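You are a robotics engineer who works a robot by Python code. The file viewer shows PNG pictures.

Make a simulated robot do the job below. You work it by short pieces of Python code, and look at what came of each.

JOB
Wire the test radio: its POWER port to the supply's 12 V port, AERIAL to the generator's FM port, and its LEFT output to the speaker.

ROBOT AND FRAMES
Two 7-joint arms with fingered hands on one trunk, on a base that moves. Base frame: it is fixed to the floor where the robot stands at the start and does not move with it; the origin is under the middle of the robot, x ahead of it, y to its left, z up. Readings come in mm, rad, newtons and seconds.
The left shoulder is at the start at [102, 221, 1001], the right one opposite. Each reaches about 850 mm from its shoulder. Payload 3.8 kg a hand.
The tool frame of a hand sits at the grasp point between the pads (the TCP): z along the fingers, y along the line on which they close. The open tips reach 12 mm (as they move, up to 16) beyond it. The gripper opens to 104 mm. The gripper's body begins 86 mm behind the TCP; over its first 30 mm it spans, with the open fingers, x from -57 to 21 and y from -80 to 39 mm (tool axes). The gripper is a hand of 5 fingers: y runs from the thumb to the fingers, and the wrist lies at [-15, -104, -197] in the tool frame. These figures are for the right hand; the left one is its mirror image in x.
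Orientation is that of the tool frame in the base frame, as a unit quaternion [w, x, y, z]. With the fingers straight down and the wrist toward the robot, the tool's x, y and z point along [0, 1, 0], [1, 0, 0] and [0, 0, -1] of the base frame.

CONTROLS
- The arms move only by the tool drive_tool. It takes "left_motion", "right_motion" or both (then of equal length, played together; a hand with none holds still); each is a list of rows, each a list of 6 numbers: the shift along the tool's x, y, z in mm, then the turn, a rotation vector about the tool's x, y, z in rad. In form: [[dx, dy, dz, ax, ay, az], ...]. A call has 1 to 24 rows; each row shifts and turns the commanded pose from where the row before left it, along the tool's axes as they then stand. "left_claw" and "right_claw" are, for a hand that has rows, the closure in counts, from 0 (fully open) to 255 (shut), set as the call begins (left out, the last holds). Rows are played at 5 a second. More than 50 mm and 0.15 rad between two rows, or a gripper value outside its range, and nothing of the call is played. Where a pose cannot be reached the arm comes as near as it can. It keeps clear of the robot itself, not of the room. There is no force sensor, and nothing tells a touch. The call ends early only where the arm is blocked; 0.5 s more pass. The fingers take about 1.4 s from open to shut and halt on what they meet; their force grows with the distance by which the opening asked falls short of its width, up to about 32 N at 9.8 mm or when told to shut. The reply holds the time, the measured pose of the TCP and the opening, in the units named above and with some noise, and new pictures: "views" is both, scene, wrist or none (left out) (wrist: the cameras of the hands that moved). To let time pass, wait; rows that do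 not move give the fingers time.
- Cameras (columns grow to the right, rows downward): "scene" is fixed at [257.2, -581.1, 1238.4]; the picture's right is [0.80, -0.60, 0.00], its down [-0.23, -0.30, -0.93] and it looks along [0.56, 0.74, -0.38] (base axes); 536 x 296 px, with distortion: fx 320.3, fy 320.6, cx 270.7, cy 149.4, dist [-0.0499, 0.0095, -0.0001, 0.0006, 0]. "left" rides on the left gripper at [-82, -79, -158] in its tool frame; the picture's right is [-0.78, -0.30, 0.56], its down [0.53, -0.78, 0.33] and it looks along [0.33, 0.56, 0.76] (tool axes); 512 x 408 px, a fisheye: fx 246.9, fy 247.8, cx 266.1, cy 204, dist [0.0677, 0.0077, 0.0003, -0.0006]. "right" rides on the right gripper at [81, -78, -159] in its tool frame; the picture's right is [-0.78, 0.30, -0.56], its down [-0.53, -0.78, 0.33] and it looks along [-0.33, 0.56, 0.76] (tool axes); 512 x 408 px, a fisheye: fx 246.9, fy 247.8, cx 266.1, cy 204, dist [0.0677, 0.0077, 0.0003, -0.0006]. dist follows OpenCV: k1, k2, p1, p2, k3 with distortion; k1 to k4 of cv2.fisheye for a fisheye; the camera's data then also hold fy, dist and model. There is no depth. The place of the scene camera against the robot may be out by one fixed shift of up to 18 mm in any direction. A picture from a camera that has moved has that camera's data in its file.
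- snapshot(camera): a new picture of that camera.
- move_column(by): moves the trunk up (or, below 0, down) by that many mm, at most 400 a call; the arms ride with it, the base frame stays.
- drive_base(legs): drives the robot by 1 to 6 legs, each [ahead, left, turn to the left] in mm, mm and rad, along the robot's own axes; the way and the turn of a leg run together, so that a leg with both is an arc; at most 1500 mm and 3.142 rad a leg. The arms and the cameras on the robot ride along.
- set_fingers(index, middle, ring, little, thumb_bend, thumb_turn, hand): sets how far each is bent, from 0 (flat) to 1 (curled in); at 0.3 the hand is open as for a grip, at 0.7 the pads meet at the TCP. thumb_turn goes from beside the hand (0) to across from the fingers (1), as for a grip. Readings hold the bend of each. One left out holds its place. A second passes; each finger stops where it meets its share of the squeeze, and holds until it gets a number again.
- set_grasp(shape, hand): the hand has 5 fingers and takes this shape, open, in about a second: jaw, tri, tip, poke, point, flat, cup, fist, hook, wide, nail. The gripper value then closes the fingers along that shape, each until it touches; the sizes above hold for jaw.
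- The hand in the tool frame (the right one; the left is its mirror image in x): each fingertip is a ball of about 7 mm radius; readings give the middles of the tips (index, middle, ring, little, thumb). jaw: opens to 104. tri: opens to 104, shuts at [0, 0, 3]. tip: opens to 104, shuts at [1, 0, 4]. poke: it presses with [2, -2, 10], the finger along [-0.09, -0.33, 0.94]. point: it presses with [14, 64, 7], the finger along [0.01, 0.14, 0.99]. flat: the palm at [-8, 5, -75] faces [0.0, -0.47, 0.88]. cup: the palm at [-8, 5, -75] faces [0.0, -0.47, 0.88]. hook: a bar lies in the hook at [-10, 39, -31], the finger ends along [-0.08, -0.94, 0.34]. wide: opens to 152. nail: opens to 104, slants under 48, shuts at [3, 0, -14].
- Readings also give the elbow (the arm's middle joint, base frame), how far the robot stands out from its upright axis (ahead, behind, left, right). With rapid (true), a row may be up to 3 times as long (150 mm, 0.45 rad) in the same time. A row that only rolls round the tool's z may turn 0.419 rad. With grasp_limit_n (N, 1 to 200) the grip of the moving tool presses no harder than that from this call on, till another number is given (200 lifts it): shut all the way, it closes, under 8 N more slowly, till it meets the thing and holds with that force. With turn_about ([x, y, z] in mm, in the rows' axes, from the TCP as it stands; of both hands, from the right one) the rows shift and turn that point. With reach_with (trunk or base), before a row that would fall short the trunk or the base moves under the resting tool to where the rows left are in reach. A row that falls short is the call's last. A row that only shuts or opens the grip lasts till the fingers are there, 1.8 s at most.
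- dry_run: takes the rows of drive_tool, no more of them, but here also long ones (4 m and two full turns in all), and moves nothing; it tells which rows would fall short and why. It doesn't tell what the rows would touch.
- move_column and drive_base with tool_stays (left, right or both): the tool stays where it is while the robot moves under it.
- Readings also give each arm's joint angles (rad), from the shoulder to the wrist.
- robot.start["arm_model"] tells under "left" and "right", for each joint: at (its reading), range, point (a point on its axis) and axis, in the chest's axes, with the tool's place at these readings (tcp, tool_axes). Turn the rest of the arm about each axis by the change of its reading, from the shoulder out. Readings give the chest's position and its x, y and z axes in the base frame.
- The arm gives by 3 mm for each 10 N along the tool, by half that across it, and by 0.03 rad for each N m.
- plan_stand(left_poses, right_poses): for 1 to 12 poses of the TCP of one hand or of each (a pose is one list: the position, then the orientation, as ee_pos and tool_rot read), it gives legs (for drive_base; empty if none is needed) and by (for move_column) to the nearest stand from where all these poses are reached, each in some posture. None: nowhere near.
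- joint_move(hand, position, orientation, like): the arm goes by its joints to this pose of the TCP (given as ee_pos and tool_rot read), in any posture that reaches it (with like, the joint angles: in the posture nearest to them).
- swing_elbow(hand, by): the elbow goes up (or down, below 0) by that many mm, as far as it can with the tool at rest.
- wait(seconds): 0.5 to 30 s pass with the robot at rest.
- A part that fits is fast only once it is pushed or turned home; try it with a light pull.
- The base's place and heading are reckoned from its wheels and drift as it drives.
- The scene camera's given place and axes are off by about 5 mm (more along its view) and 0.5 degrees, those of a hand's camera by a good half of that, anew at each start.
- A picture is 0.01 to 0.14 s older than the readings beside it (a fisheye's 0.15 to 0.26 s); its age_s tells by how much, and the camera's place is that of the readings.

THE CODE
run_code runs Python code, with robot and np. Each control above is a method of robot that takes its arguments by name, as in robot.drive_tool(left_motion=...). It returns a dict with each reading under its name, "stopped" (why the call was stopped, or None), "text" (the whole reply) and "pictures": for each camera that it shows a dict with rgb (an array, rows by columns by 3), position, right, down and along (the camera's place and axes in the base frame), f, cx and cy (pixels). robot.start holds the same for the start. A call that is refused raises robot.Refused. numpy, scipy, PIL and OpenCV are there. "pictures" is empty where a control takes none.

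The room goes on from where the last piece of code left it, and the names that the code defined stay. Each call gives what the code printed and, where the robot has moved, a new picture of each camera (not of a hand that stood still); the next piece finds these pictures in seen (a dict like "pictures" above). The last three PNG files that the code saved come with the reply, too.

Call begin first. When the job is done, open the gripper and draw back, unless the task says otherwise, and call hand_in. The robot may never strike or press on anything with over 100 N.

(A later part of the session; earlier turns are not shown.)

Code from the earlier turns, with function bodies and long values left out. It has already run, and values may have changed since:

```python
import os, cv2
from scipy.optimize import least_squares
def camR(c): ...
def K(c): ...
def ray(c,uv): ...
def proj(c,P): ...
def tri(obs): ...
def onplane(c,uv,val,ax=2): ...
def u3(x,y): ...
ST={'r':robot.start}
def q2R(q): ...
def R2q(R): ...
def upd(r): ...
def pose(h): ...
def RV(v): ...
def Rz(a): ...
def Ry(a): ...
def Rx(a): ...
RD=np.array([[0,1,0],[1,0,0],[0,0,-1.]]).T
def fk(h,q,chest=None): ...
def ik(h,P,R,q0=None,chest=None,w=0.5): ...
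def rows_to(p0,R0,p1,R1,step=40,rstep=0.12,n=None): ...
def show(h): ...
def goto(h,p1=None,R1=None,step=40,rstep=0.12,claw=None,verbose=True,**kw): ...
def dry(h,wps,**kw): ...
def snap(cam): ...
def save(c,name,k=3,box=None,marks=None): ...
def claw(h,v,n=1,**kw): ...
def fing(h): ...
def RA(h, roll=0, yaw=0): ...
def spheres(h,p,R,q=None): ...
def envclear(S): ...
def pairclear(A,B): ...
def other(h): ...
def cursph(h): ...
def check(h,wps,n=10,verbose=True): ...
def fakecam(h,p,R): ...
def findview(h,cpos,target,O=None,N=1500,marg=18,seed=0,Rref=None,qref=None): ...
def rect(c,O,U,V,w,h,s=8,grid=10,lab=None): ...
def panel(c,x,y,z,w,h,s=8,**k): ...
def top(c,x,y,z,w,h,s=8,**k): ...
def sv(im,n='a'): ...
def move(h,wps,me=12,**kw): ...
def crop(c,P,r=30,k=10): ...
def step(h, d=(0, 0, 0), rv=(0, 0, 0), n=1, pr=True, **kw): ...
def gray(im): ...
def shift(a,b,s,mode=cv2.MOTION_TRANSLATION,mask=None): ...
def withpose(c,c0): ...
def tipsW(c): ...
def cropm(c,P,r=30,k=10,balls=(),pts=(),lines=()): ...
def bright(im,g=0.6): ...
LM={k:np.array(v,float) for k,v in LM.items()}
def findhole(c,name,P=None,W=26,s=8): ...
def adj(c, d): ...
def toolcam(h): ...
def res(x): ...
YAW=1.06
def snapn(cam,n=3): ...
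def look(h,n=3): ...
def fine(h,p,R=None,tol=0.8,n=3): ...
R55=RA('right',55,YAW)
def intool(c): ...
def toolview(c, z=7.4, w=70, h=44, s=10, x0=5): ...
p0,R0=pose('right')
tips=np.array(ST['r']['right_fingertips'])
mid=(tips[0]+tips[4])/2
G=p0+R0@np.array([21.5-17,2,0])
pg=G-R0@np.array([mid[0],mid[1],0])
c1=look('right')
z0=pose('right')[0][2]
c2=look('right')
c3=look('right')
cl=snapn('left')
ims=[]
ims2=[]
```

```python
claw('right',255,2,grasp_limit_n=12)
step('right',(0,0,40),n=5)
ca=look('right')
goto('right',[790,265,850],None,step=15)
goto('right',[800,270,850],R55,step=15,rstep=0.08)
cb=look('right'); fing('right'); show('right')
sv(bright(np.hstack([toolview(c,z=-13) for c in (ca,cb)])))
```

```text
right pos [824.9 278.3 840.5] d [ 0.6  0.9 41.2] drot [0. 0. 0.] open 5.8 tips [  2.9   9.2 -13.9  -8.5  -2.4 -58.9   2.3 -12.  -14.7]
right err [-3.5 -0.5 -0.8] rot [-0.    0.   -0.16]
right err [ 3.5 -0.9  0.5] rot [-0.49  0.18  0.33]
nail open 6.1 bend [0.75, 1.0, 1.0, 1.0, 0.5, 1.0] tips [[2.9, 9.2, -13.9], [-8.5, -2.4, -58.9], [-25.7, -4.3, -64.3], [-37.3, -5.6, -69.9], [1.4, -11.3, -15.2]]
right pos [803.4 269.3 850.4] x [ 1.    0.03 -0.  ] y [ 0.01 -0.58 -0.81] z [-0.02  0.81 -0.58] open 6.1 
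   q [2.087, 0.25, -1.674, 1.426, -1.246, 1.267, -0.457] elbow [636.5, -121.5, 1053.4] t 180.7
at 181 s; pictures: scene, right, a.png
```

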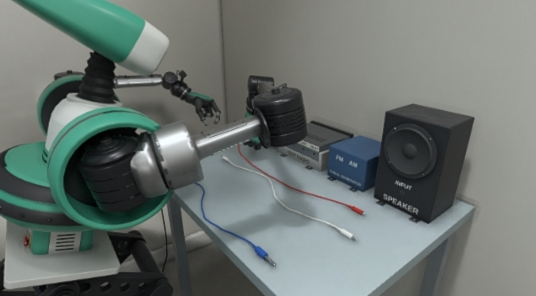

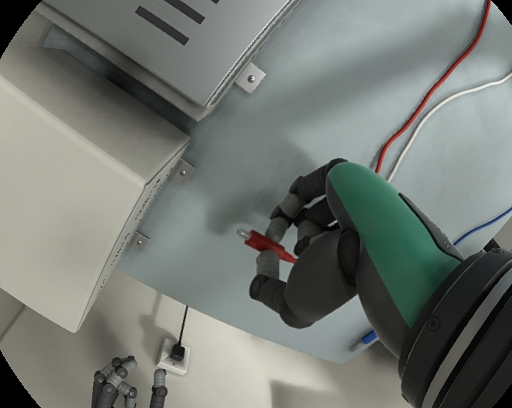

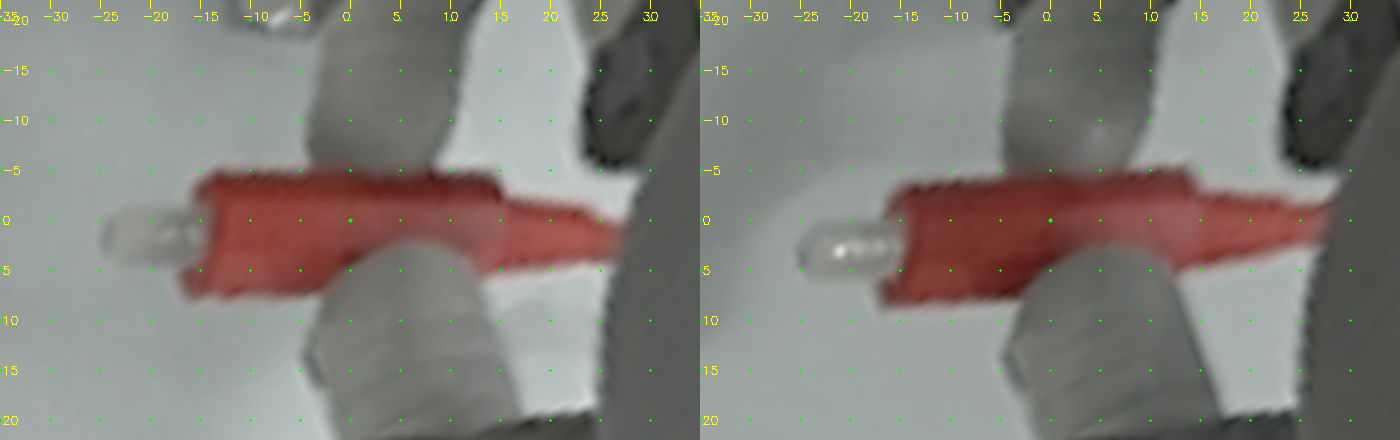

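```python
NRM=np.array([np.cos(np.radians(YAW)),np.sin(np.radians(YAW)),0])
tipT=np.array([30,-3,-13.]); 
R=R55; p=LM['12V']-20*NRM-R@tipT
goto('right',p,R,step=15); show('right')
pin=LM['12V']+9.5*NRM-R@tipT; qi,e=ik('right',pin,R); O=np.vstack([cursph('right'),spheres('right',pin,R,qi)]); print(e,qi)
for cp in [(800,440,880),(800,450,900),(780,440,870),(820,450,920),(830,470,870),(800,400,950),(810,350,1000),(790,340,980),(830,380,1000),(770,380,920)]:
    v=findview('left',cp,LM['12V']-10*NRM,O,marg=18,N=3000)
    print(cp,round(np.linalg.norm(cp-LM['12V'])),None if v is None else (v[0],v[1][:,2],v[2]))
```

```text
right err [-1.21  0.89 -0.08] rot [ 0.18 -0.21 -0.4 ]
right pos [841.9 327.9 840. ] x [1.   0.01 0.  ] y [ 0.01 -0.57 -0.82] z [-0.01  0.82 -0.57] open 6.1 
   q [2.032, -0.005, -1.663, 1.052, -1.244, 1.283, -0.562] elbow [637.6, -43.8, 1039.0] t 182.2
0.001411792140097461 [ 2.01 -0.12 -1.65  0.79 -1.23  1.34 -0.71]
(800, 440, 880) 156 (array([975.54, 398.1 , 953.2 ]), array([ 0.94, -0.24, -0.24]), {'score': np.float64(2.29), 'uv': array([460., 105.]), 'q': array([ 1.55,  1.18, -1.32,  1.57,  0.63,  0.43,  0.06]), 'env': 26})
(800, 450, 900) 168 (array([984.34, 453.  , 837.24]), array([ 0.59, -0.12, -0.8 ]), {'score': np.float64(1.56), 'uv': array([424.,  55.]), 'q': array([ 1.23,  1.06, -0.82,  1.47,  1.68, -0.47, -0.73]), 'env': 24})
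(780, 440, 870) 167 (array([957.65, 457.91, 792.22]), array([ 0.58, -0.27, -0.77]), {'score': np.float64(1.28), 'uv': array([440.,  67.]), 'q': array([ 0.99,  1.15, -0.78,  1.6 ,  1.43, -0.17, -0.11]), 'env': 19})
(820, 450, 920) 166 (array([984.9, 350.1, 947.5]), array([ 0.77, -0.43, -0.46]), {'score': np.float64(2.24), 'uv': array([450., 147.]), 'q': array([ 1.23,  0.75, -0.49,  1.31,  2.13, -0.89, -1.8 ]), 'env': 20})
(830, 470, 870) 165 (array([996.21, 400.69, 944.16]), array([ 0.9 , -0.38, -0.23]), {'score': np.float64(2.35), 'uv': array([440.,  67.]), 'q': array([ 1.02,  0.64, -0.2 ,  1.29,  2.22, -0.84, -2.1 ]), 'env': 20})
(800, 400, 950) 159 (array([873.45, 457.88, 779.16]), array([ 0.03, -0.2 , -0.98]), {'score': np.float64(0.85), 'uv': array([449., 103.]), 'q': array([ 1.22,  1.2 , -0.86,  1.79,  1.09, -1.05,  0.76]), 'env': 18})
(810, 350, 1000) 174 (array([886.57, 434.21, 841.97]), array([ 0.18, -0.12, -0.98]), {'score': np.float64(0.92), 'uv': array([426., 222.]), 'q': array([ 1.32,  1.11, -0.85,  1.92,  0.81, -1.29,  1.1 ]), 'env': 20})
(790, 340, 980) 167 (array([880.99, 439.23, 839.28]), array([ 0.2 ,  0.02, -0.98]), {'score': np.float64(1.0), 'uv': array([420., 176.]), 'q': array([ 1.29,  1.13, -0.85,  1.97,  0.73, -1.28,  0.96]), 'env': 24})
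(830, 380, 1000) 174 (array([922.74, 433.79, 837.41]), array([ 0.09, -0.18, -0.98]), {'score': np.float64(0.79), 'uv': array([434., 214.]), 'q': array([ 1.44,  1.05, -0.93,  1.64,  1.13, -1.1 ,  0.6 ]), 'env': 19})
(770, 380, 920) 154 (array([898.35, 463.47, 799.63]), array([ 0.35, -0.  , -0.93]), {'score': np.float64(1.12), 'uv': array([429.,  85.]), 'q': array([ 0.99,  1.21, -0.69,  1.94,  0.64, -0.88,  0.83]), 'env': 23})
at 182 s; pictures: scene, right
```

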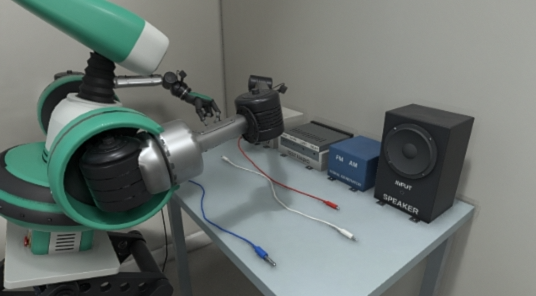

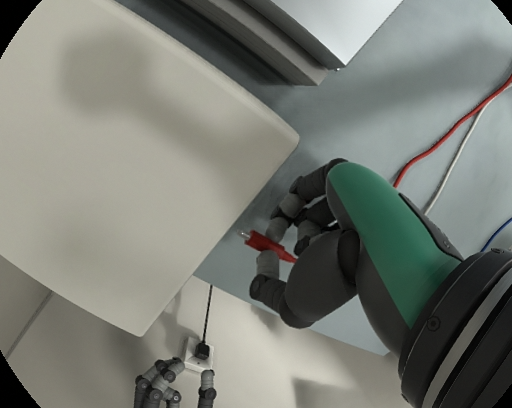

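```python
def anchor(c,names,verbose=True):
    # shift and turn the camera slightly so that the seen holes fall on their known places
    ob=[]
    for n in names:
        f=findhole(c,n,W=22)
        if f and f[2]>0.88: ob.append((n,f[0]))
    if not ob: print('no anchor'); return c
    def r(d): 
        cc=adj(c,d); return np.r_[np.concatenate([(proj(cc,LM[n])-uv)/0.1 for n,uv in ob]),d/[1.2,1.2,1.2,.15,.15,.15]]
    s=least_squares(r,np.zeros(6))
    if verbose: print('anchor',[n for n,_ in ob],s.x,'res',np.abs(s.fun[:2*len(ob)]).max()*.1)
    return adj(c,s.x)
def axV(c,H):
    d=H-c['position']; V=np.cross(NRM,d); V/=np.linalg.norm(V)
    if V[2]+V[1]*0.3<0: V=-V
    return V
def axview(c,H,rp=2.75,rb=5.5,x0=-20,w=70,h=30,s=11,lab=''):
    V=axV(c,H); im=rect(c,H+x0*NRM,NRM,-V,w,h,s,grid=0); im=bright(im,0.7)
    for a in np.arange(np.ceil((x0-w/2)/5)*5,x0+w/2,5):
        x=int(round((a-x0+w/2)*s-.5)); cv2.line(im,(x,0),(x,8),(255,255,0),1); cv2.putText(im,'%d'%a,(x-10,20),0,0.4,(255,255,0),1)
        for b,col in ((0,(0,255,0)),(rp,(0,255,255)),(-rp,(0,255,255)),(rb,(255,255,0)),(-rb,(255,255,0))):
            y=int(round((h/2-b)*s-.5)); cv2.line(im,(x-3,y),(x+3,y),col,1)
    cv2.putText(im,lab+' up=(y %.2f, z %.2f)'%(V[1],V[2]),(5,im.shape[0]-8),0,0.5,(255,0,255),1)
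    return im
VS=findview('left',(790,455,885),LM['12V']-10*NRM,O,marg=22,N=5000); VT=findview('left',(805,345,1000),LM['12V']-10*NRM,O,marg=22,N=5000); print(VS,VT)
SUP=['5V','12V','24V']
ok=move('left',[(VS[0]+[-40,50,30],VS[1]),(VS[0],VS[1])],verbose=False)
cs=anchor(look('left',4),SUP); show('left')
ok=ok and move('left',[((VS[0]+VT[0])/2+[0,20,10],VT[1]),(VT[0],VT[1])],verbose=False)
ct=anchor(look('left',4),SUP)
sv(np.hstack([axview(cs,LM['12V']),axview(ct,LM['12V'])]))
```

```text
(array([978.04, 453.66, 834.31]), array([[ 0.46,  0.61,  0.65],
       [ 0.89, -0.36, -0.29],
       [ 0.06,  0.71, -0.71]]), {'score': np.float64(1.47), 'uv': array([451.,  91.]), 'q': array([ 0.95,  1.02, -0.56,  1.49,  1.93, -0.34, -0.88]), 'env': 28}) (array([898.68, 438.93, 857.42]), array([[-0.16,  0.97,  0.19],
       [ 0.99,  0.16,  0.  ],
       [-0.03,  0.19, -0.98]]), {'score': np.float64(0.99), 'uv': array([431., 208.]), 'q': array([ 1.38,  1.09, -0.87,  1.88,  0.81, -1.27,  0.87]), 'env': 24})
left to [938.04 503.66 864.31] env 85 other 150 ikerr 0.0 q [ 0.83  1.24 -0.47  1.59  2.27 -0.36 -1.06]
left to [978.04 453.66 834.31] env 28 other 105 ikerr 0.0 q [ 1.03  1.07 -0.69  1.49  2.08 -0.29 -0.96]
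anchor ['5V', '12V', '24V'] [-2.16 -1.45  0.04  0.13  0.06  0.09] res 0.13008393446213518
left pos [978.  453.7 835.1] x [0.45 0.89 0.06] y [ 0.6  -0.36  0.71] z [ 0.65 -0.29 -0.7 ] open 25.0 
   q [1.051, 1.093, -0.726, 1.506, 2.122, -0.262, -0.981] elbow [468.3, 615.6, 898.2] t 186.2
left to [938.36 466.3  855.86] env 31 other 61 ikerr 0.0 q [ 1.38  1.   -0.81  1.68  0.8  -1.23  0.72]
left to [898.68 438.93 857.42] env 24 other 36 ikerr 0.0 q [ 1.33  1.06 -0.8   1.88  0.79 -1.3   0.85]
anchor ['5V', '12V', '24V'] [-0.31  0.    0.07  0.02  0.04 -0.02] res 0.0884697622659587
at 191 s; pictures: scene, left, a.png
```

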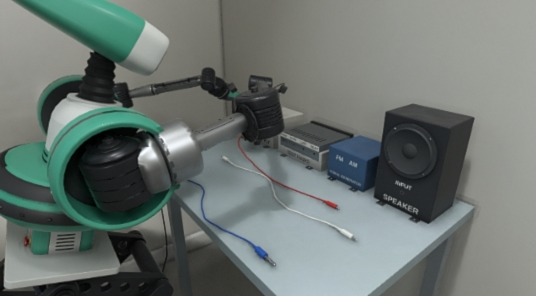

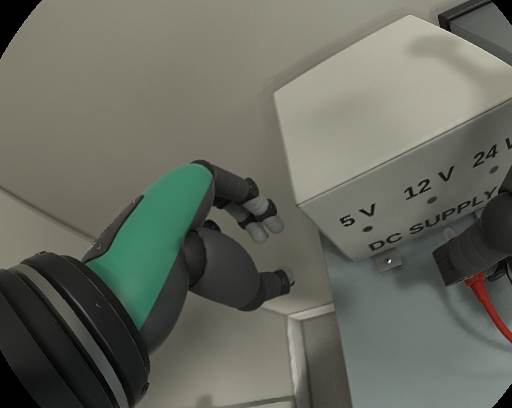

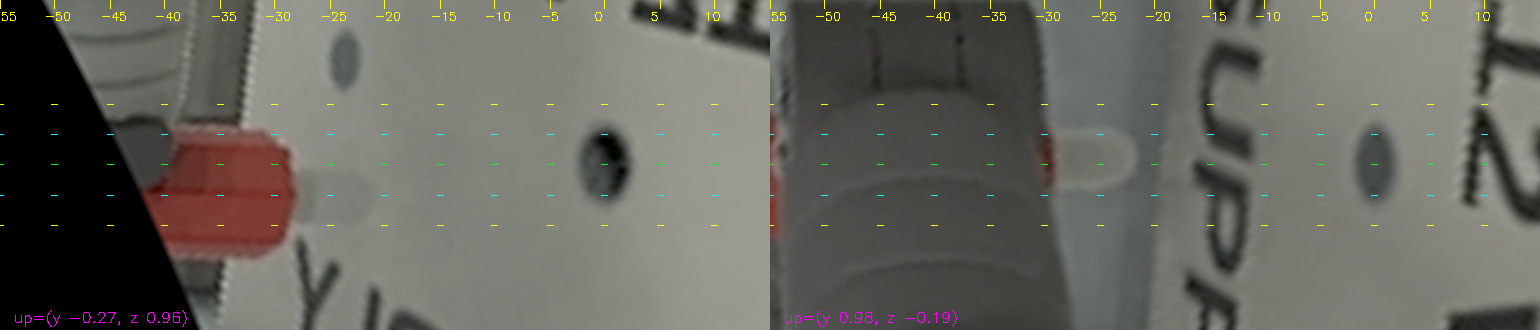

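```python
def adjust(h,tipT,d=(0,0,0),rv=(0,0,0),n=None,**kw):
    # turn about the plug's tip, and shift (d: along the port's axis, left, up)
    p,R=pose(h); R1=RV(np.radians(rv))@R; dd=Rz(YAW)@np.array(d,float)+R@tipT-R1@tipT
    if n is None: n=int(max(1,np.ceil(np.linalg.norm(dd)/4),np.ceil(np.linalg.norm(rv)/2)))
    r=step(h,dd,rv,n=n,pr=False,**kw); p,R=pose(h); print(h,'tip',p+R@tipT,'open',r[h+'_opening']); return r
adjust('right',tipT,(17,0,3.0),(0,-1.4,-3.7))
ct=anchor(look('left',4),SUP)
ok=move('left',[((VS[0]+VT[0])/2+[0,25,10],VT[1]),(VS[0]+[-12,5,0],Rz(-8)@VS[1])],verbose=False); VS2=pose('left')
cs=anchor(look('left',4),SUP)
sv(np.hstack([axview(cs,LM['12V']),axview(ct,LM['12V'])]))
```

```text
right tip [889.55 319.92 853.21] open 5.8
anchor ['5V', '12V'] [-0.16 -0.01 -0.28  0.07  0.01  0.14] res 0.05017050852313787
left to [938.36 471.3  855.86] env 26 other 37 ikerr 0.0 q [ 1.64  1.09 -1.14  1.68  0.92 -1.13  0.8 ]
left to [966.04 458.66 834.31] env 32 other 68 ikerr 0.0 q [ 0.98  1.04 -0.55  1.42  2.25 -0.52 -1.19]
anchor ['5V', '12V'] [-1.4  -0.28 -0.43  0.05  0.07  0.17] res 0.08773896954187421
at 196 s; pictures: scene, right, left, a.png
```

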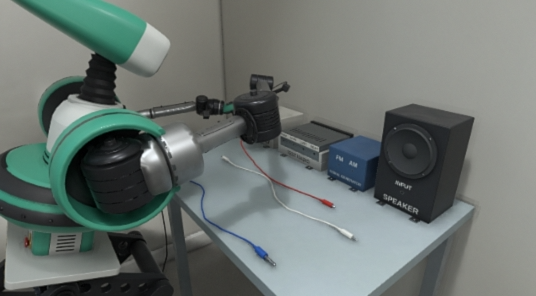

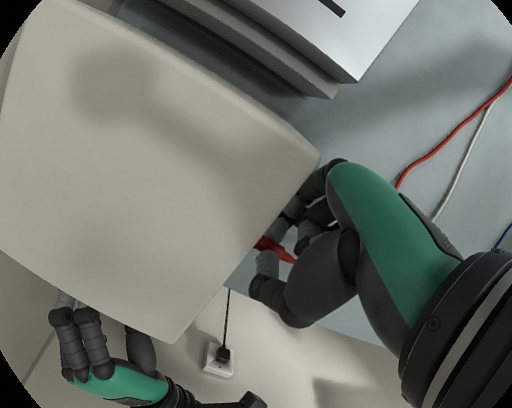

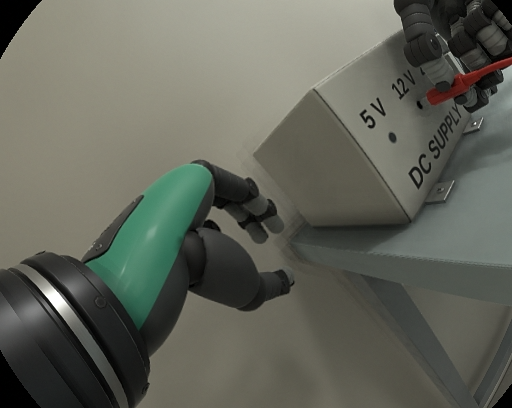

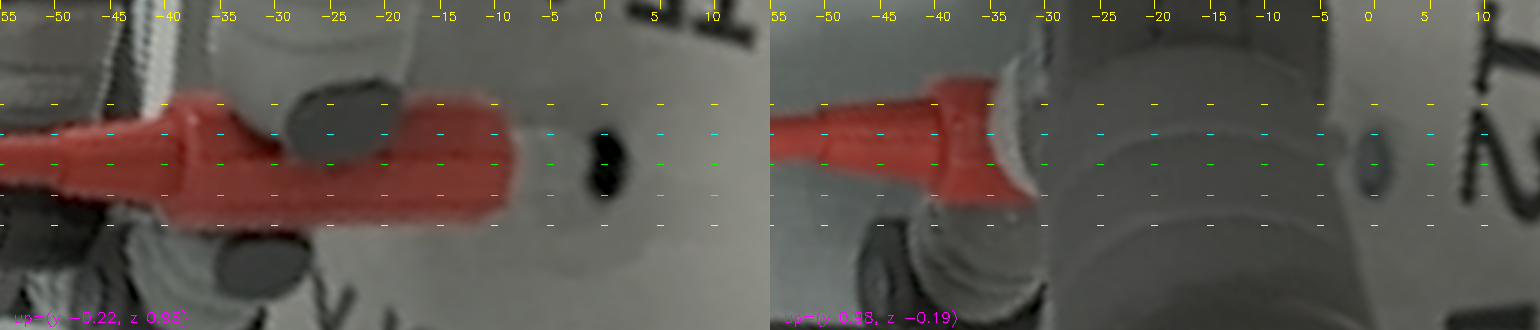

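```python
O=np.vstack([cursph('right'),spheres('right',pose('right')[0]+12*NRM,pose('right')[1])])
VT=findview('left',(862,372,1005),LM['12V']-20*NRM,O,marg=22,N=5000,Rref=RD); print(VT)
ok=move('left',[((VS2[0]+VT[0])/2+[0,30,10],VT[1]),(VT[0],VT[1])],verbose=False)
ct=anchor(look('left',4),SUP)
sv(np.hstack([axview(cs,LM['12V']),axview(ct,LM['12V'])]))
```

```text
(array([929.86, 442.22, 836.5 ]), array([[ 0.06,  0.99, -0.1 ],
       [ 1.  , -0.06, -0.04],
       [-0.05, -0.09, -0.99]]), {'score': np.float64(0.53), 'uv': array([460., 212.]), 'q': array([ 1.6 ,  0.9 , -1.01,  1.43,  1.17, -1.33,  0.39]), 'env': 23})
left to [947.18 480.21 844.9 ] env 33 other 102 ikerr 0.0 q [ 1.77  0.92 -1.21  1.27  1.32 -1.24  0.28]
left to [929.86 442.22 836.5 ] env 23 other 60 ikerr 0.0 q [ 1.75  0.95 -1.23  1.43  1.27 -1.25  0.42]
anchor ['5V'] [-0.83 -0.23  0.45  0.01 -0.04 -0.  ] res 0.004055175296116431
at 200 s; pictures: scene, left, a.png
```

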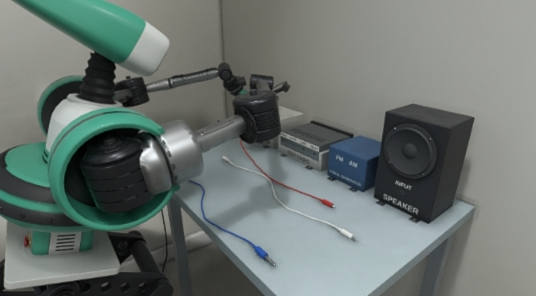

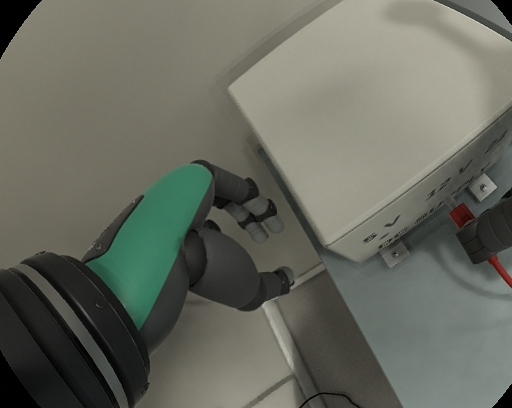

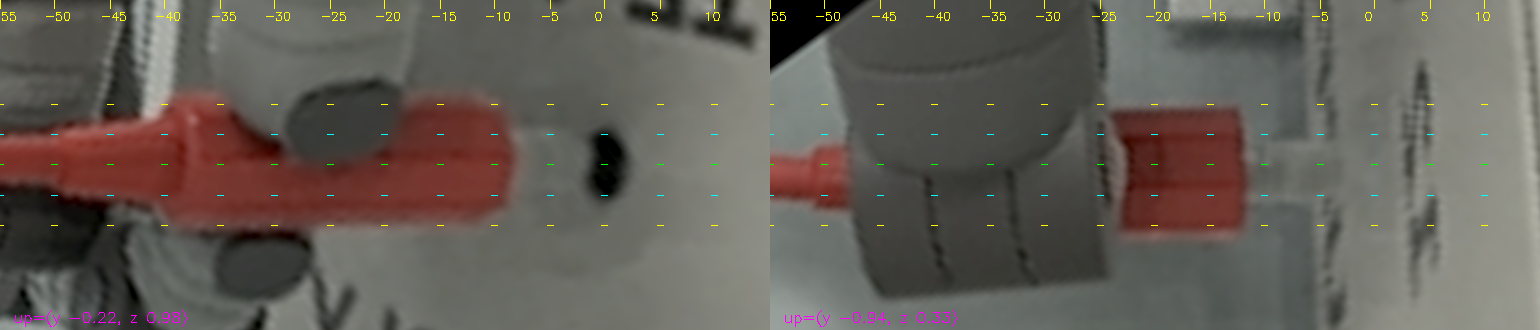

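```python
def reuse(c,cref):
    d=dict(cref); d['rgb']=c['rgb']; return d
ims=[]
for d in [(0,-1.3,-0.8),(3,0,0),(2.5,0,0)]:
    adjust('right',tipT,d); c=look('left',3); co=snapn('right',2)
    ims.append(np.hstack([axview(reuse(c,ct),LM['12V']),bright(toolview(co,z=-13,h=30,s=11))]))
sv(np.vstack(ims))
```

```text
right tip [889.82 317.5  852.46] open 6.0
right tip [892.82 318.11 852.18] open 6.0
right tip [895.25 319.32 853.01] open 6.0
at 203 s; pictures: scene, right, a.png
```

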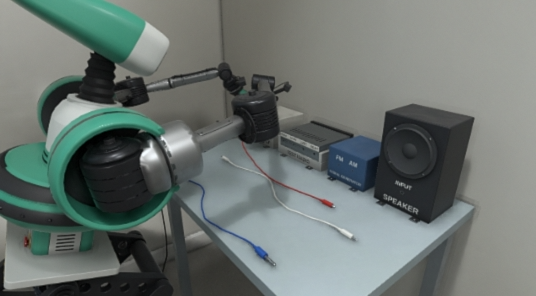

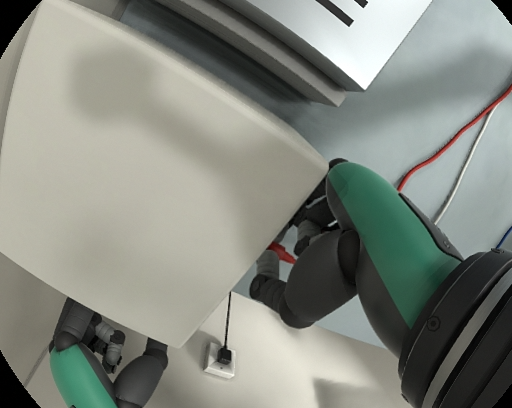

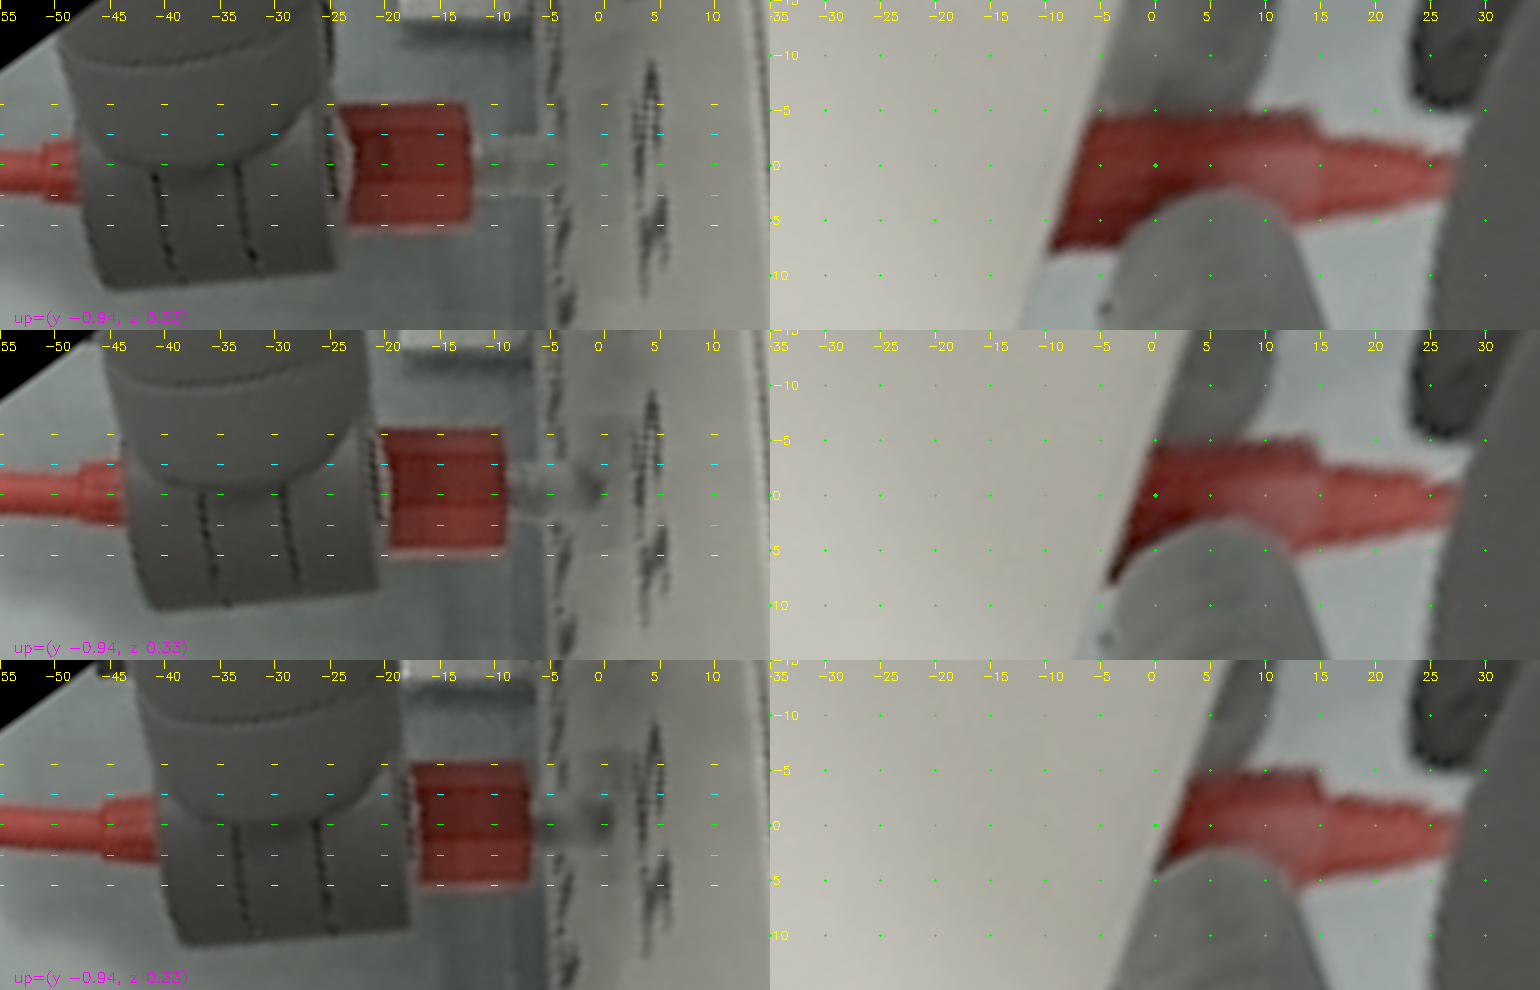

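```python
ims=[]
for d in [(2.5,0,0),(2.5,0,0),(2.0,0,0)]:
    adjust('right',tipT,d); c=look('left',3); co=snapn('right',2)
    ims.append(np.hstack([axview(reuse(c,ct),LM['12V']),bright(toolview(co,z=-13,h=30,s=11))]))
sv(np.vstack(ims))
```

```text
right tip [896.32 317.9  852.66] open 6.1
right tip [897.54 317.97 851.48] open 6.1
right tip [899.25 318.02 852.11] open 6.1
at 205 s; pictures: scene, right, a.png
```

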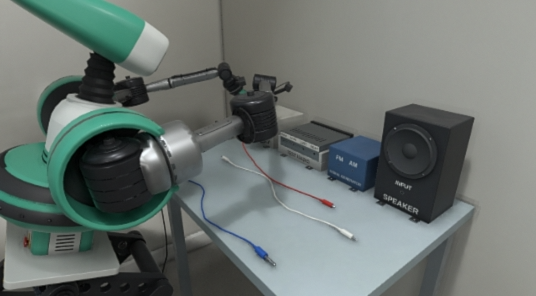

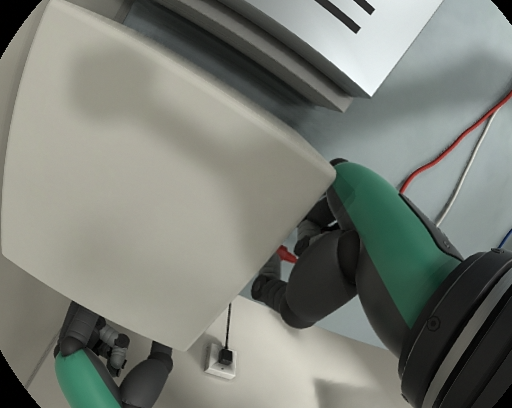

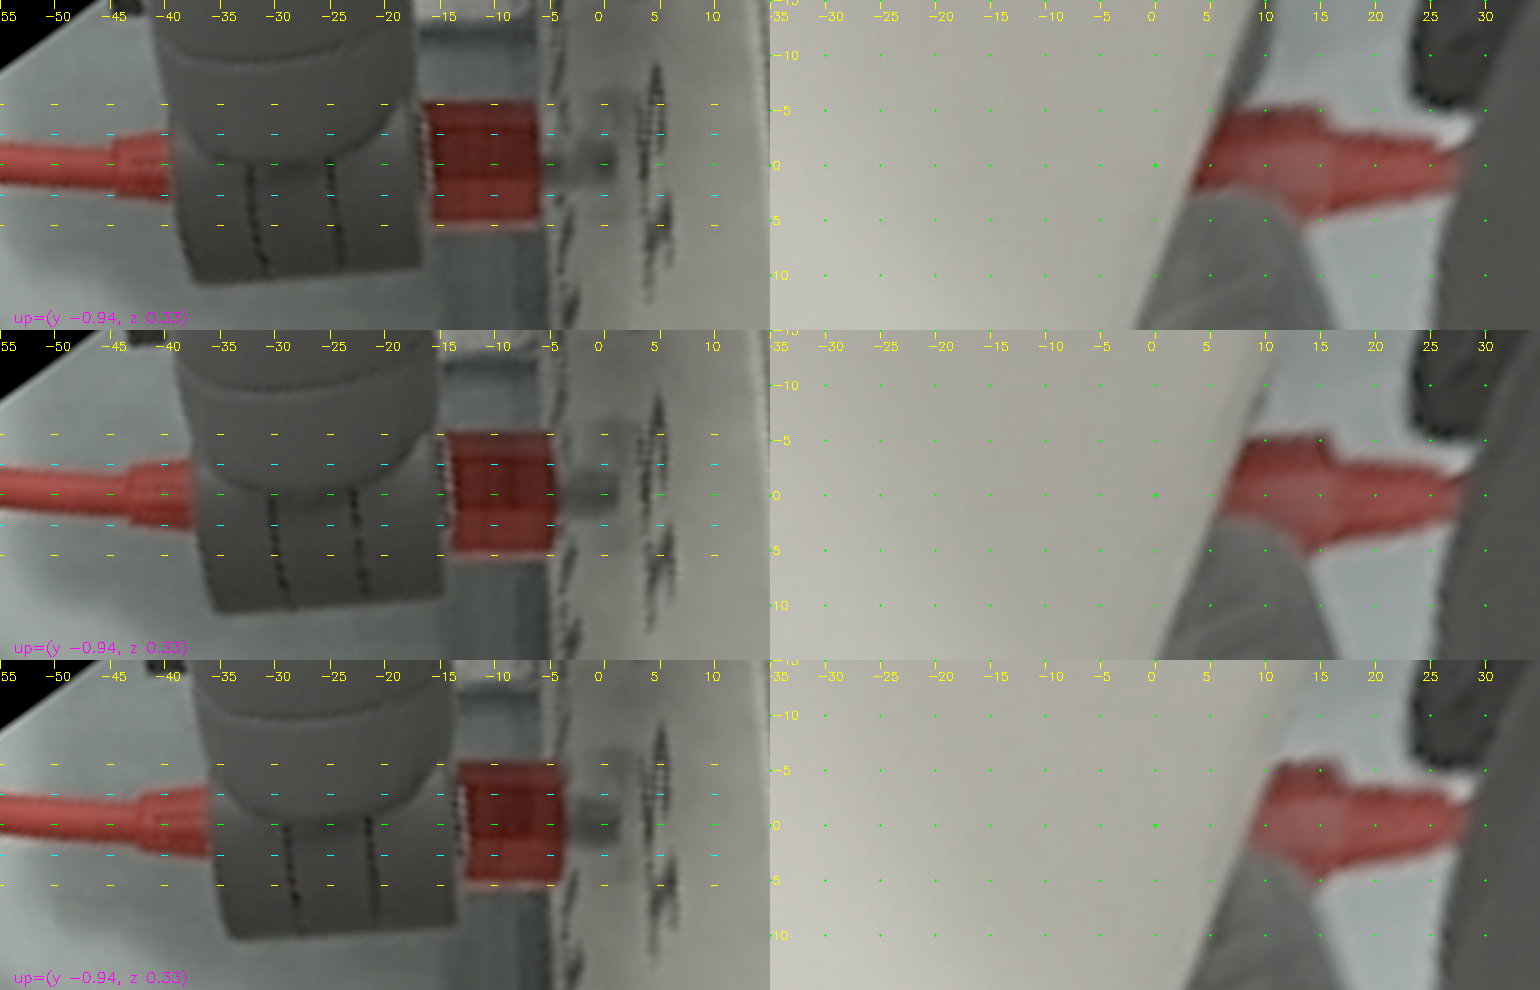

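```python
claw('right',255,2,grasp_limit_n=16)
ims=[]
for d in [(2.5,0,0),(2.5,0,0),(2.0,0,0)]:
    adjust('right',tipT,d); c=look('left',3); co=snapn('right',2); fing('right')
    ims.append(np.hstack([axview(reuse(c,ct),LM['12V']),bright(toolview(co,z=-13,h=30,s=11))]))
sv(np.vstack(ims))
```

```text
right tip [902.24 318.02 852.93] open 5.0
nail open 5.4 bend [0.75, 1.0, 1.0, 1.0, 0.5, 1.0] tips [[6.6, 9.5, -14.1], [-8.5, -2.4, -58.9], [-25.7, -4.3, -64.3], [-37.3, -5.6, -69.9], [1.2, -10.9, -15.7]]
right tip [904.11 318.09 851.61] open 5.5
nail open 5.5 bend [0.75, 1.0, 1.0, 1.0, 0.5, 1.0] tips [[6.6, 9.5, -14.1], [-8.5, -2.4, -58.9], [-25.7, -4.3, -64.3], [-37.3, -5.6, -69.9], [2.8, -11.2, -15.8]]
right tip [905.25 318.84 851.83] open 5.8
nail open 6.2 bend [0.75, 1.0, 1.0, 1.0, 0.5, 1.0] tips [[6.6, 9.5, -14.1], [-8.5, -2.4, -58.9], [-25.7, -4.3, -64.3], [-37.3, -5.6, -69.9], [4.3, -10.6, -14.2]]
at 209 s; pictures: scene, right, a.png
```

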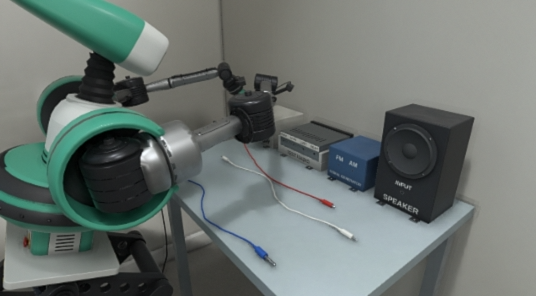

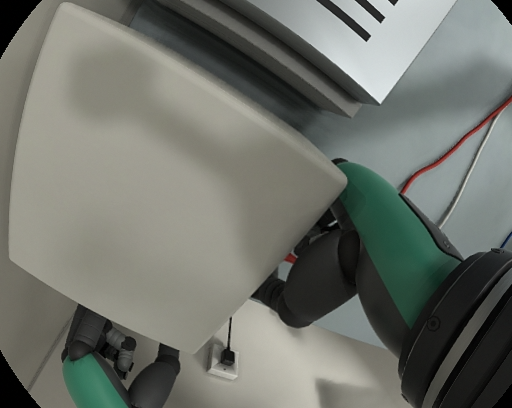

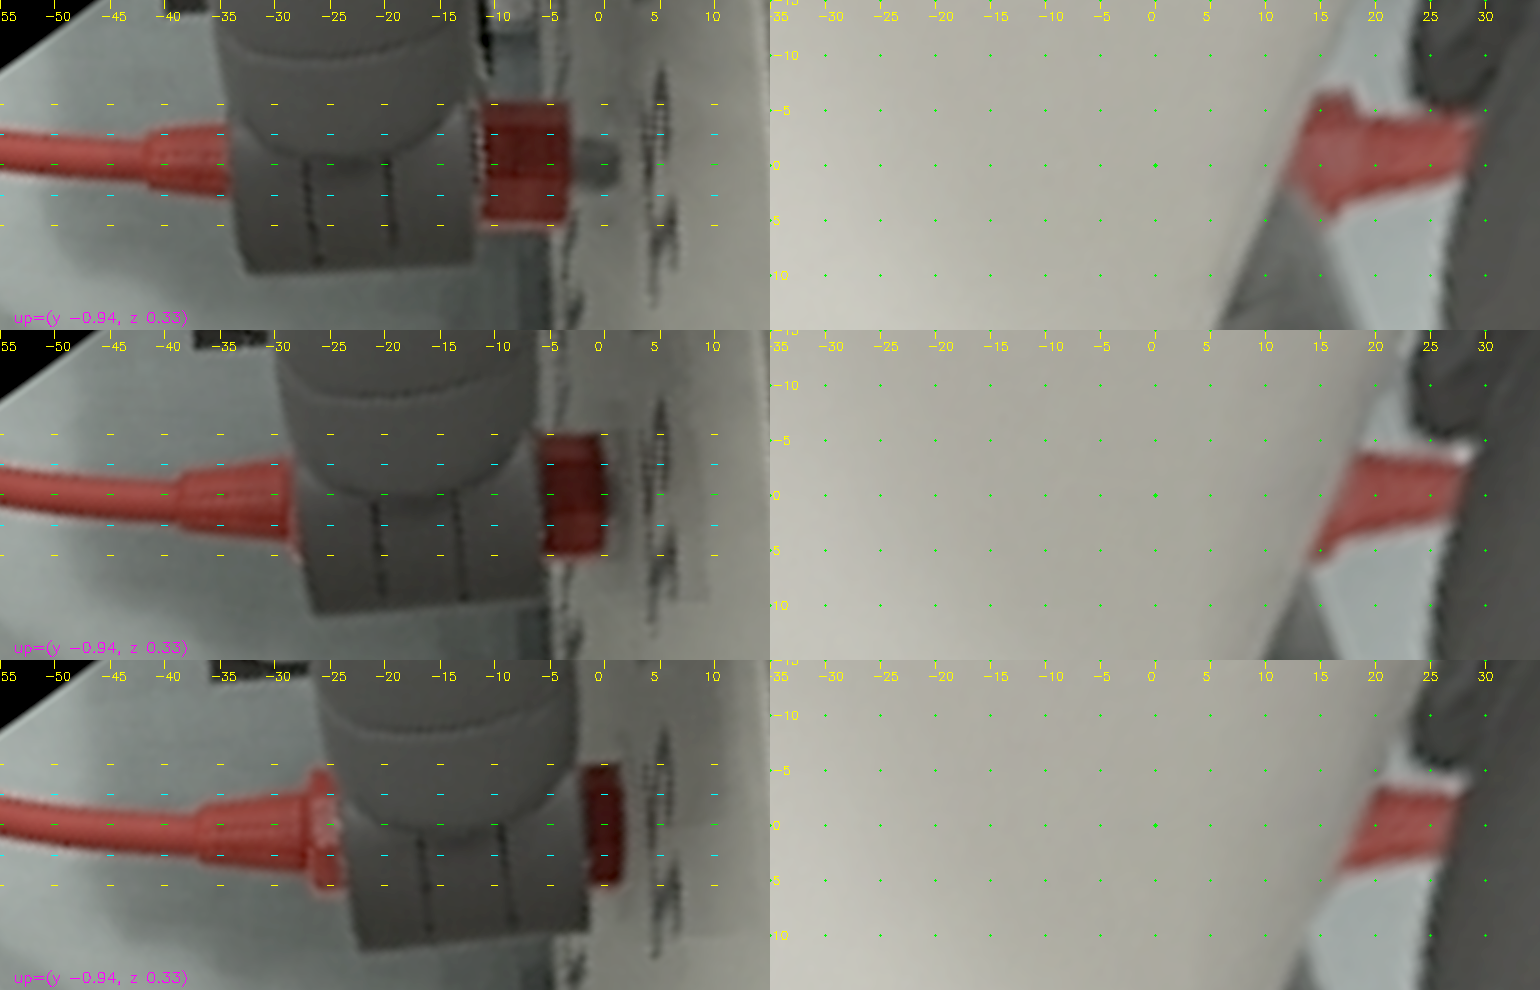

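```python
adjust('right',tipT,(1.2,0,0)); c=look('left',3); im1=axview(reuse(c,ct),LM['12V'])
adjust('right',tipT,(-2,0,0))
ok=move('left',[((VS2[0]+VT[0])/2+[0,30,10],VT[1]),VS2],verbose=False)
cs=anchor(look('left',4),['5V']); fing('right')
sv(np.hstack([im1,axview(cs,LM['12V'])]))
```

```text
right tip [906.45 318.04 852.73] open 6.2
right tip [905.89 317.72 852.89] open 6.2
left to [947.18 480.21 844.9 ] env 27 other 64 ikerr 0.0 q [ 1.82  0.93 -1.29  1.26  1.36 -1.21  0.28]
left to [964.5 458.2 833.3] env 31 other 102 ikerr 0.0 q [ 1.01  1.05 -0.62  1.4   2.33 -0.51 -1.25]
anchor ['5V'] [-1.01 -0.87  0.29  0.03 -0.04 -0.03] res 0.0046955519839571025
nail open 6.2 bend [0.75, 1.0, 1.0, 1.0, 0.5, 1.0] tips [[6.6, 9.5, -14.1], [-8.5, -2.4, -58.9], [-25.7, -4.3, -64.3], [-37.3, -5.6, -69.9], [4.3, -10.7, -14.7]]
at 215 s; pictures: scene, left, a.png
```

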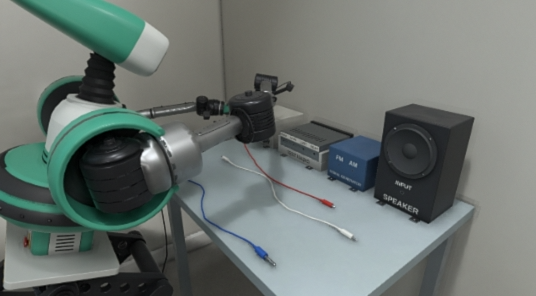

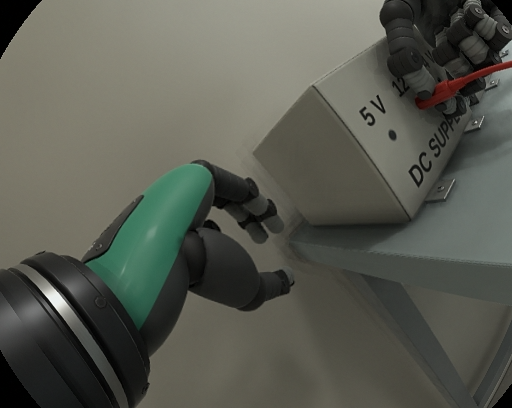

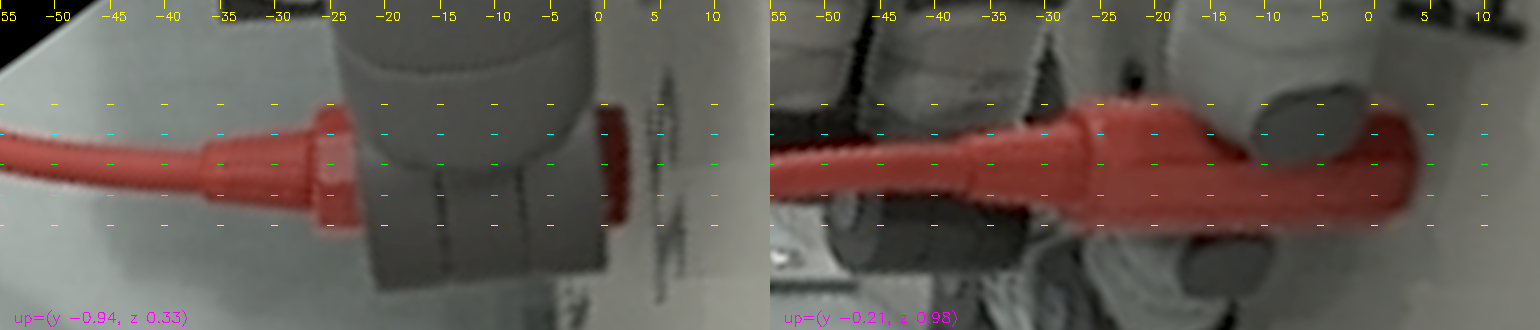

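```python
claw('right',255,3,grasp_limit_n=2); fing('right')
adjust('right',tipT,(-5,0,0)); c=look('left',3); im1=axview(reuse(c,cs),LM['12V'])
claw('right',195,3,grasp_limit_n=5); fing('right')
p,R=pose('right'); step('right',-30*R[:,2]-4*NRM,n=4,pr=False); step('right',-30*NRM+[0,-10,25],n=3,pr=False)
c=anchor(look('left',4),['5V','24V'])
sv(np.hstack([im1,axview(c,LM['12V'])]))
```

```text
nail open 6.2 bend [0.75, 0.99, 1.0, 1.0, 0.5, 1.0] tips [[3.0, 8.4, -12.7], [-9.5, -2.8, -56.0], [-25.0, -5.2, -64.2], [-37.0, -5.8, -69.1], [2.8, -13.4, -15.1]]
right tip [902.99 317.33 852.41] open 6.7
nail open 24.0 bend [0.71, 0.93, 0.95, 0.96, 0.5, 1.0] tips [[3.6, 17.9, -13.0], [-9.5, -3.3, -48.0], [-25.6, -7.4, -56.6], [-35.5, -7.9, -62.5], [2.9, -20.0, -14.3]]
anchor ['5V'] [-0.91 -1.35  0.09  0.05 -0.04 -0.04] res 0.00569807983345072
at 222 s; pictures: scene, right, a.png
```

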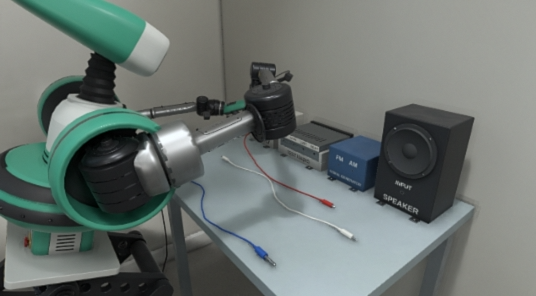

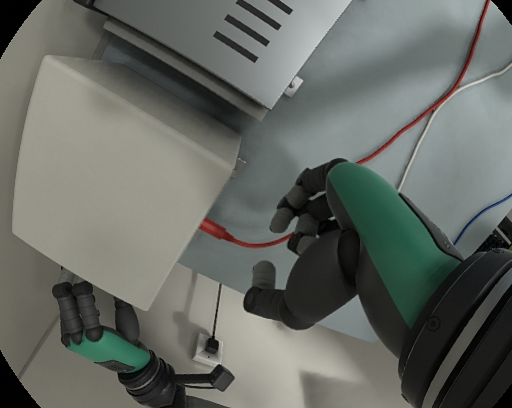

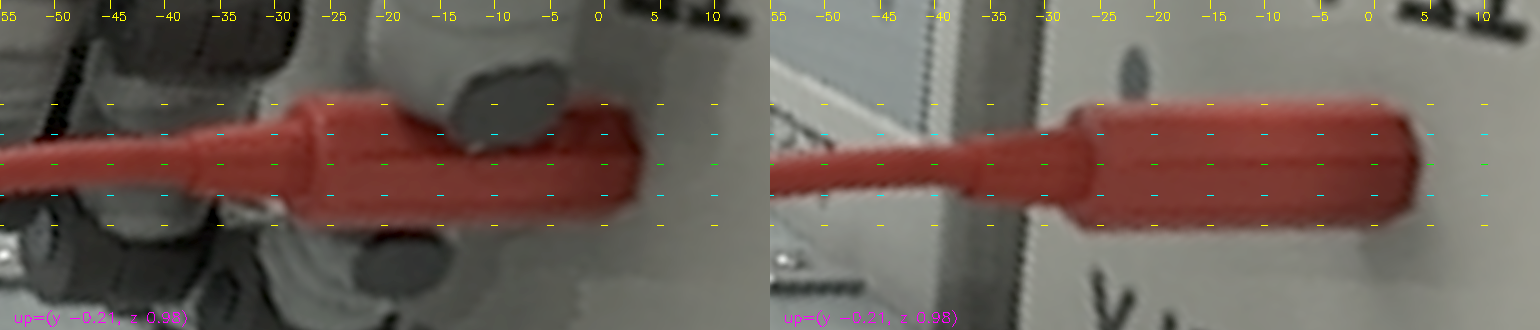

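```python
move('right',[([800,200,930],R55),([740,60,930],RD)],verbose=False)
move('left',[([880,520,880],VS2[1]),([780,480,900],RD)],verbose=False)
cR=look('right'); cL=look('left')
def tabview(c,s=1.5): return top(c,720,40,803,860,480,s,grid=50)
sv(np.vstack([tabview(cR)]))
show('right');show('left')
```

```text
right to [800. 200. 930.] env 33 other 171 ikerr 0.0 q [ 2.16  0.45 -1.54  1.53 -1.19  1.45 -0.49]
right to [740.  60. 930.] env 77 other 265 ikerr 0.0 q [ 2.38  0.82 -1.64  2.19 -1.77  1.48 -1.76]
left to [880. 520. 880.] env 37 other 375 ikerr 0.0 q [ 0.45  1.47 -0.18  1.65  2.86 -0.51 -1.5 ]
left to [780. 480. 900.] env 91 other 218 ikerr 0.1 q [ 0.33  2.57 -0.16  2.09  2.21 -0.43  0.39]
right pos [741.   60.7 931.9] x [-0.  1.  0.] y [1. 0. 0.] z [ 0.  0. -1.] open 24.0 
   q [2.386, 0.822, -1.635, 2.189, -1.768, 1.482, -1.772] elbow [544.0, -268.0, 1099.1] t 231.3
left pos [781.1 480.5 898.5] x [ 0.  1. -0.] y [1. 0. 0.] z [ 0. -0. -1.] open 25.0 
   q [-0.234, 1.669, 0.826, 2.093, 1.398, -1.218, 0.644] elbow [394.5, 655.1, 1031.3] t 231.3
at 231 s; pictures: scene, right, left, a.png
```

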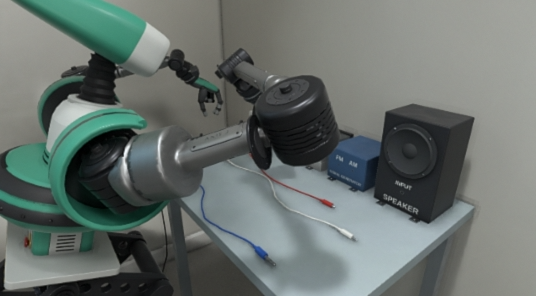

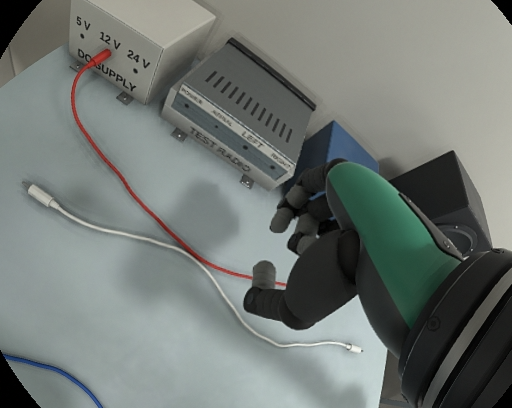

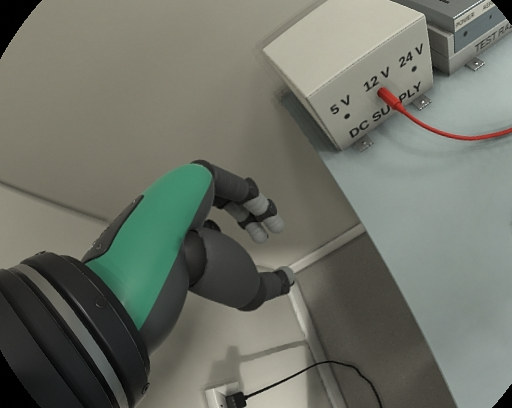

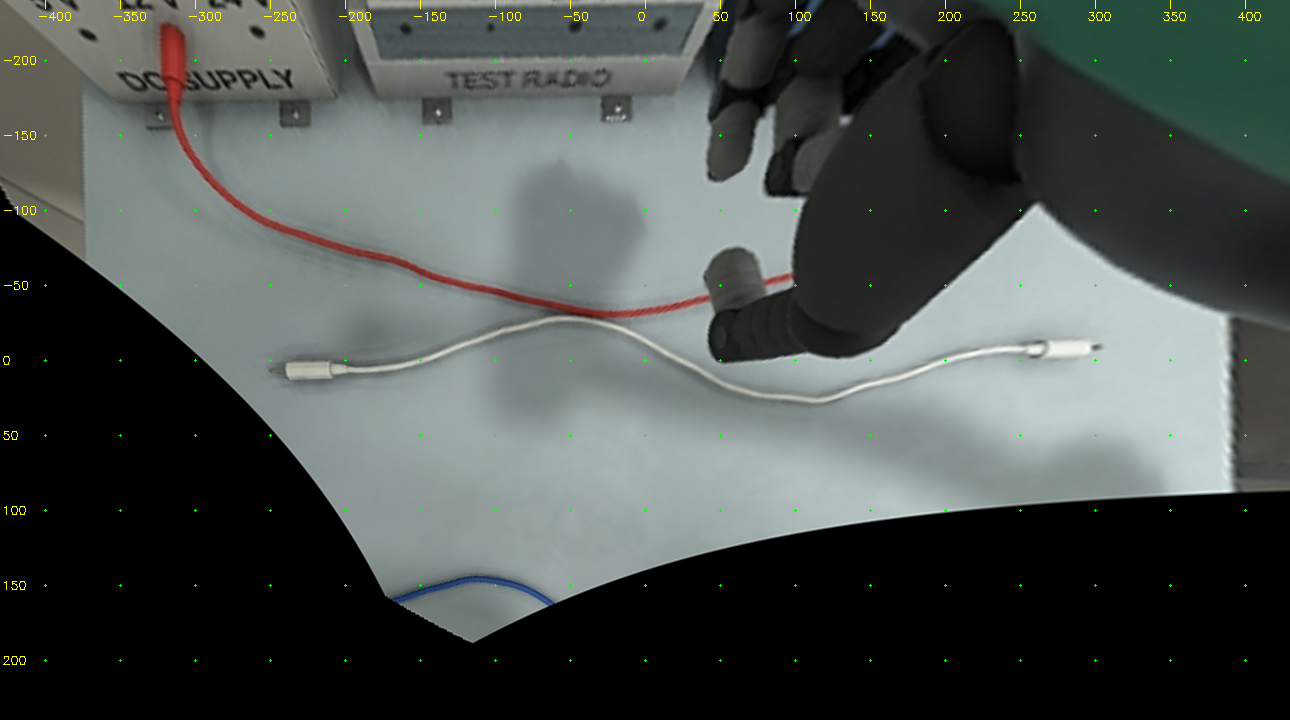

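```python
move('left',[([750,400,930],RD)],verbose=False)
r=upd(robot.drive_base(legs=[[0,-160,0]])); print(r['robot x, y, heading'],r['stands out'])
upd(robot.set_grasp(shape='nail',hand='left')); claw('left',200,3,grasp_limit_n=5); fing('left')
show('left');show('right')
cR=look('right'); cL=look('left')
sv(np.vstack([tabview(cL)]))
```

```text
left to [750. 400. 930.] env 91 other 134 ikerr 0.0 q [-0.19  1.82  0.89  2.24  1.46 -1.28  0.9 ]
[246.1, -17.3, -0.009] [559.0, 362.0, 571.0, 472.0]
nail open 22.9 bend [0.72, 0.93, 0.95, 0.96, 0.5, 1.0] tips [[-2.0, 20.1, -13.8], [9.3, -2.9, -48.3], [25.1, -7.5, -55.4], [37.0, -8.5, -61.9], [-2.3, -19.6, -14.6]]
left pos [747.9 232.2 931.4] x [ 0.  1. -0.] y [ 1. -0. -0.] z [-0. -0. -1.] open 22.9 
   q [-0.169, 1.831, 0.874, 2.241, 1.48, -1.286, 0.911] elbow [417.2, 479.8, 1077.5] t 238.2
right pos [ 739.  -104.4  932.1] x [ 0.  1. -0.] y [ 1. -0.  0.] z [-0. -0. -1.] open 24.0 
   q [2.386, 0.822, -1.635, 2.189, -1.768, 1.482, -1.772] elbow [539.6, -435.8, 1097.7] t 238.2
at 239 s; pictures: scene, right, left, a.png
```

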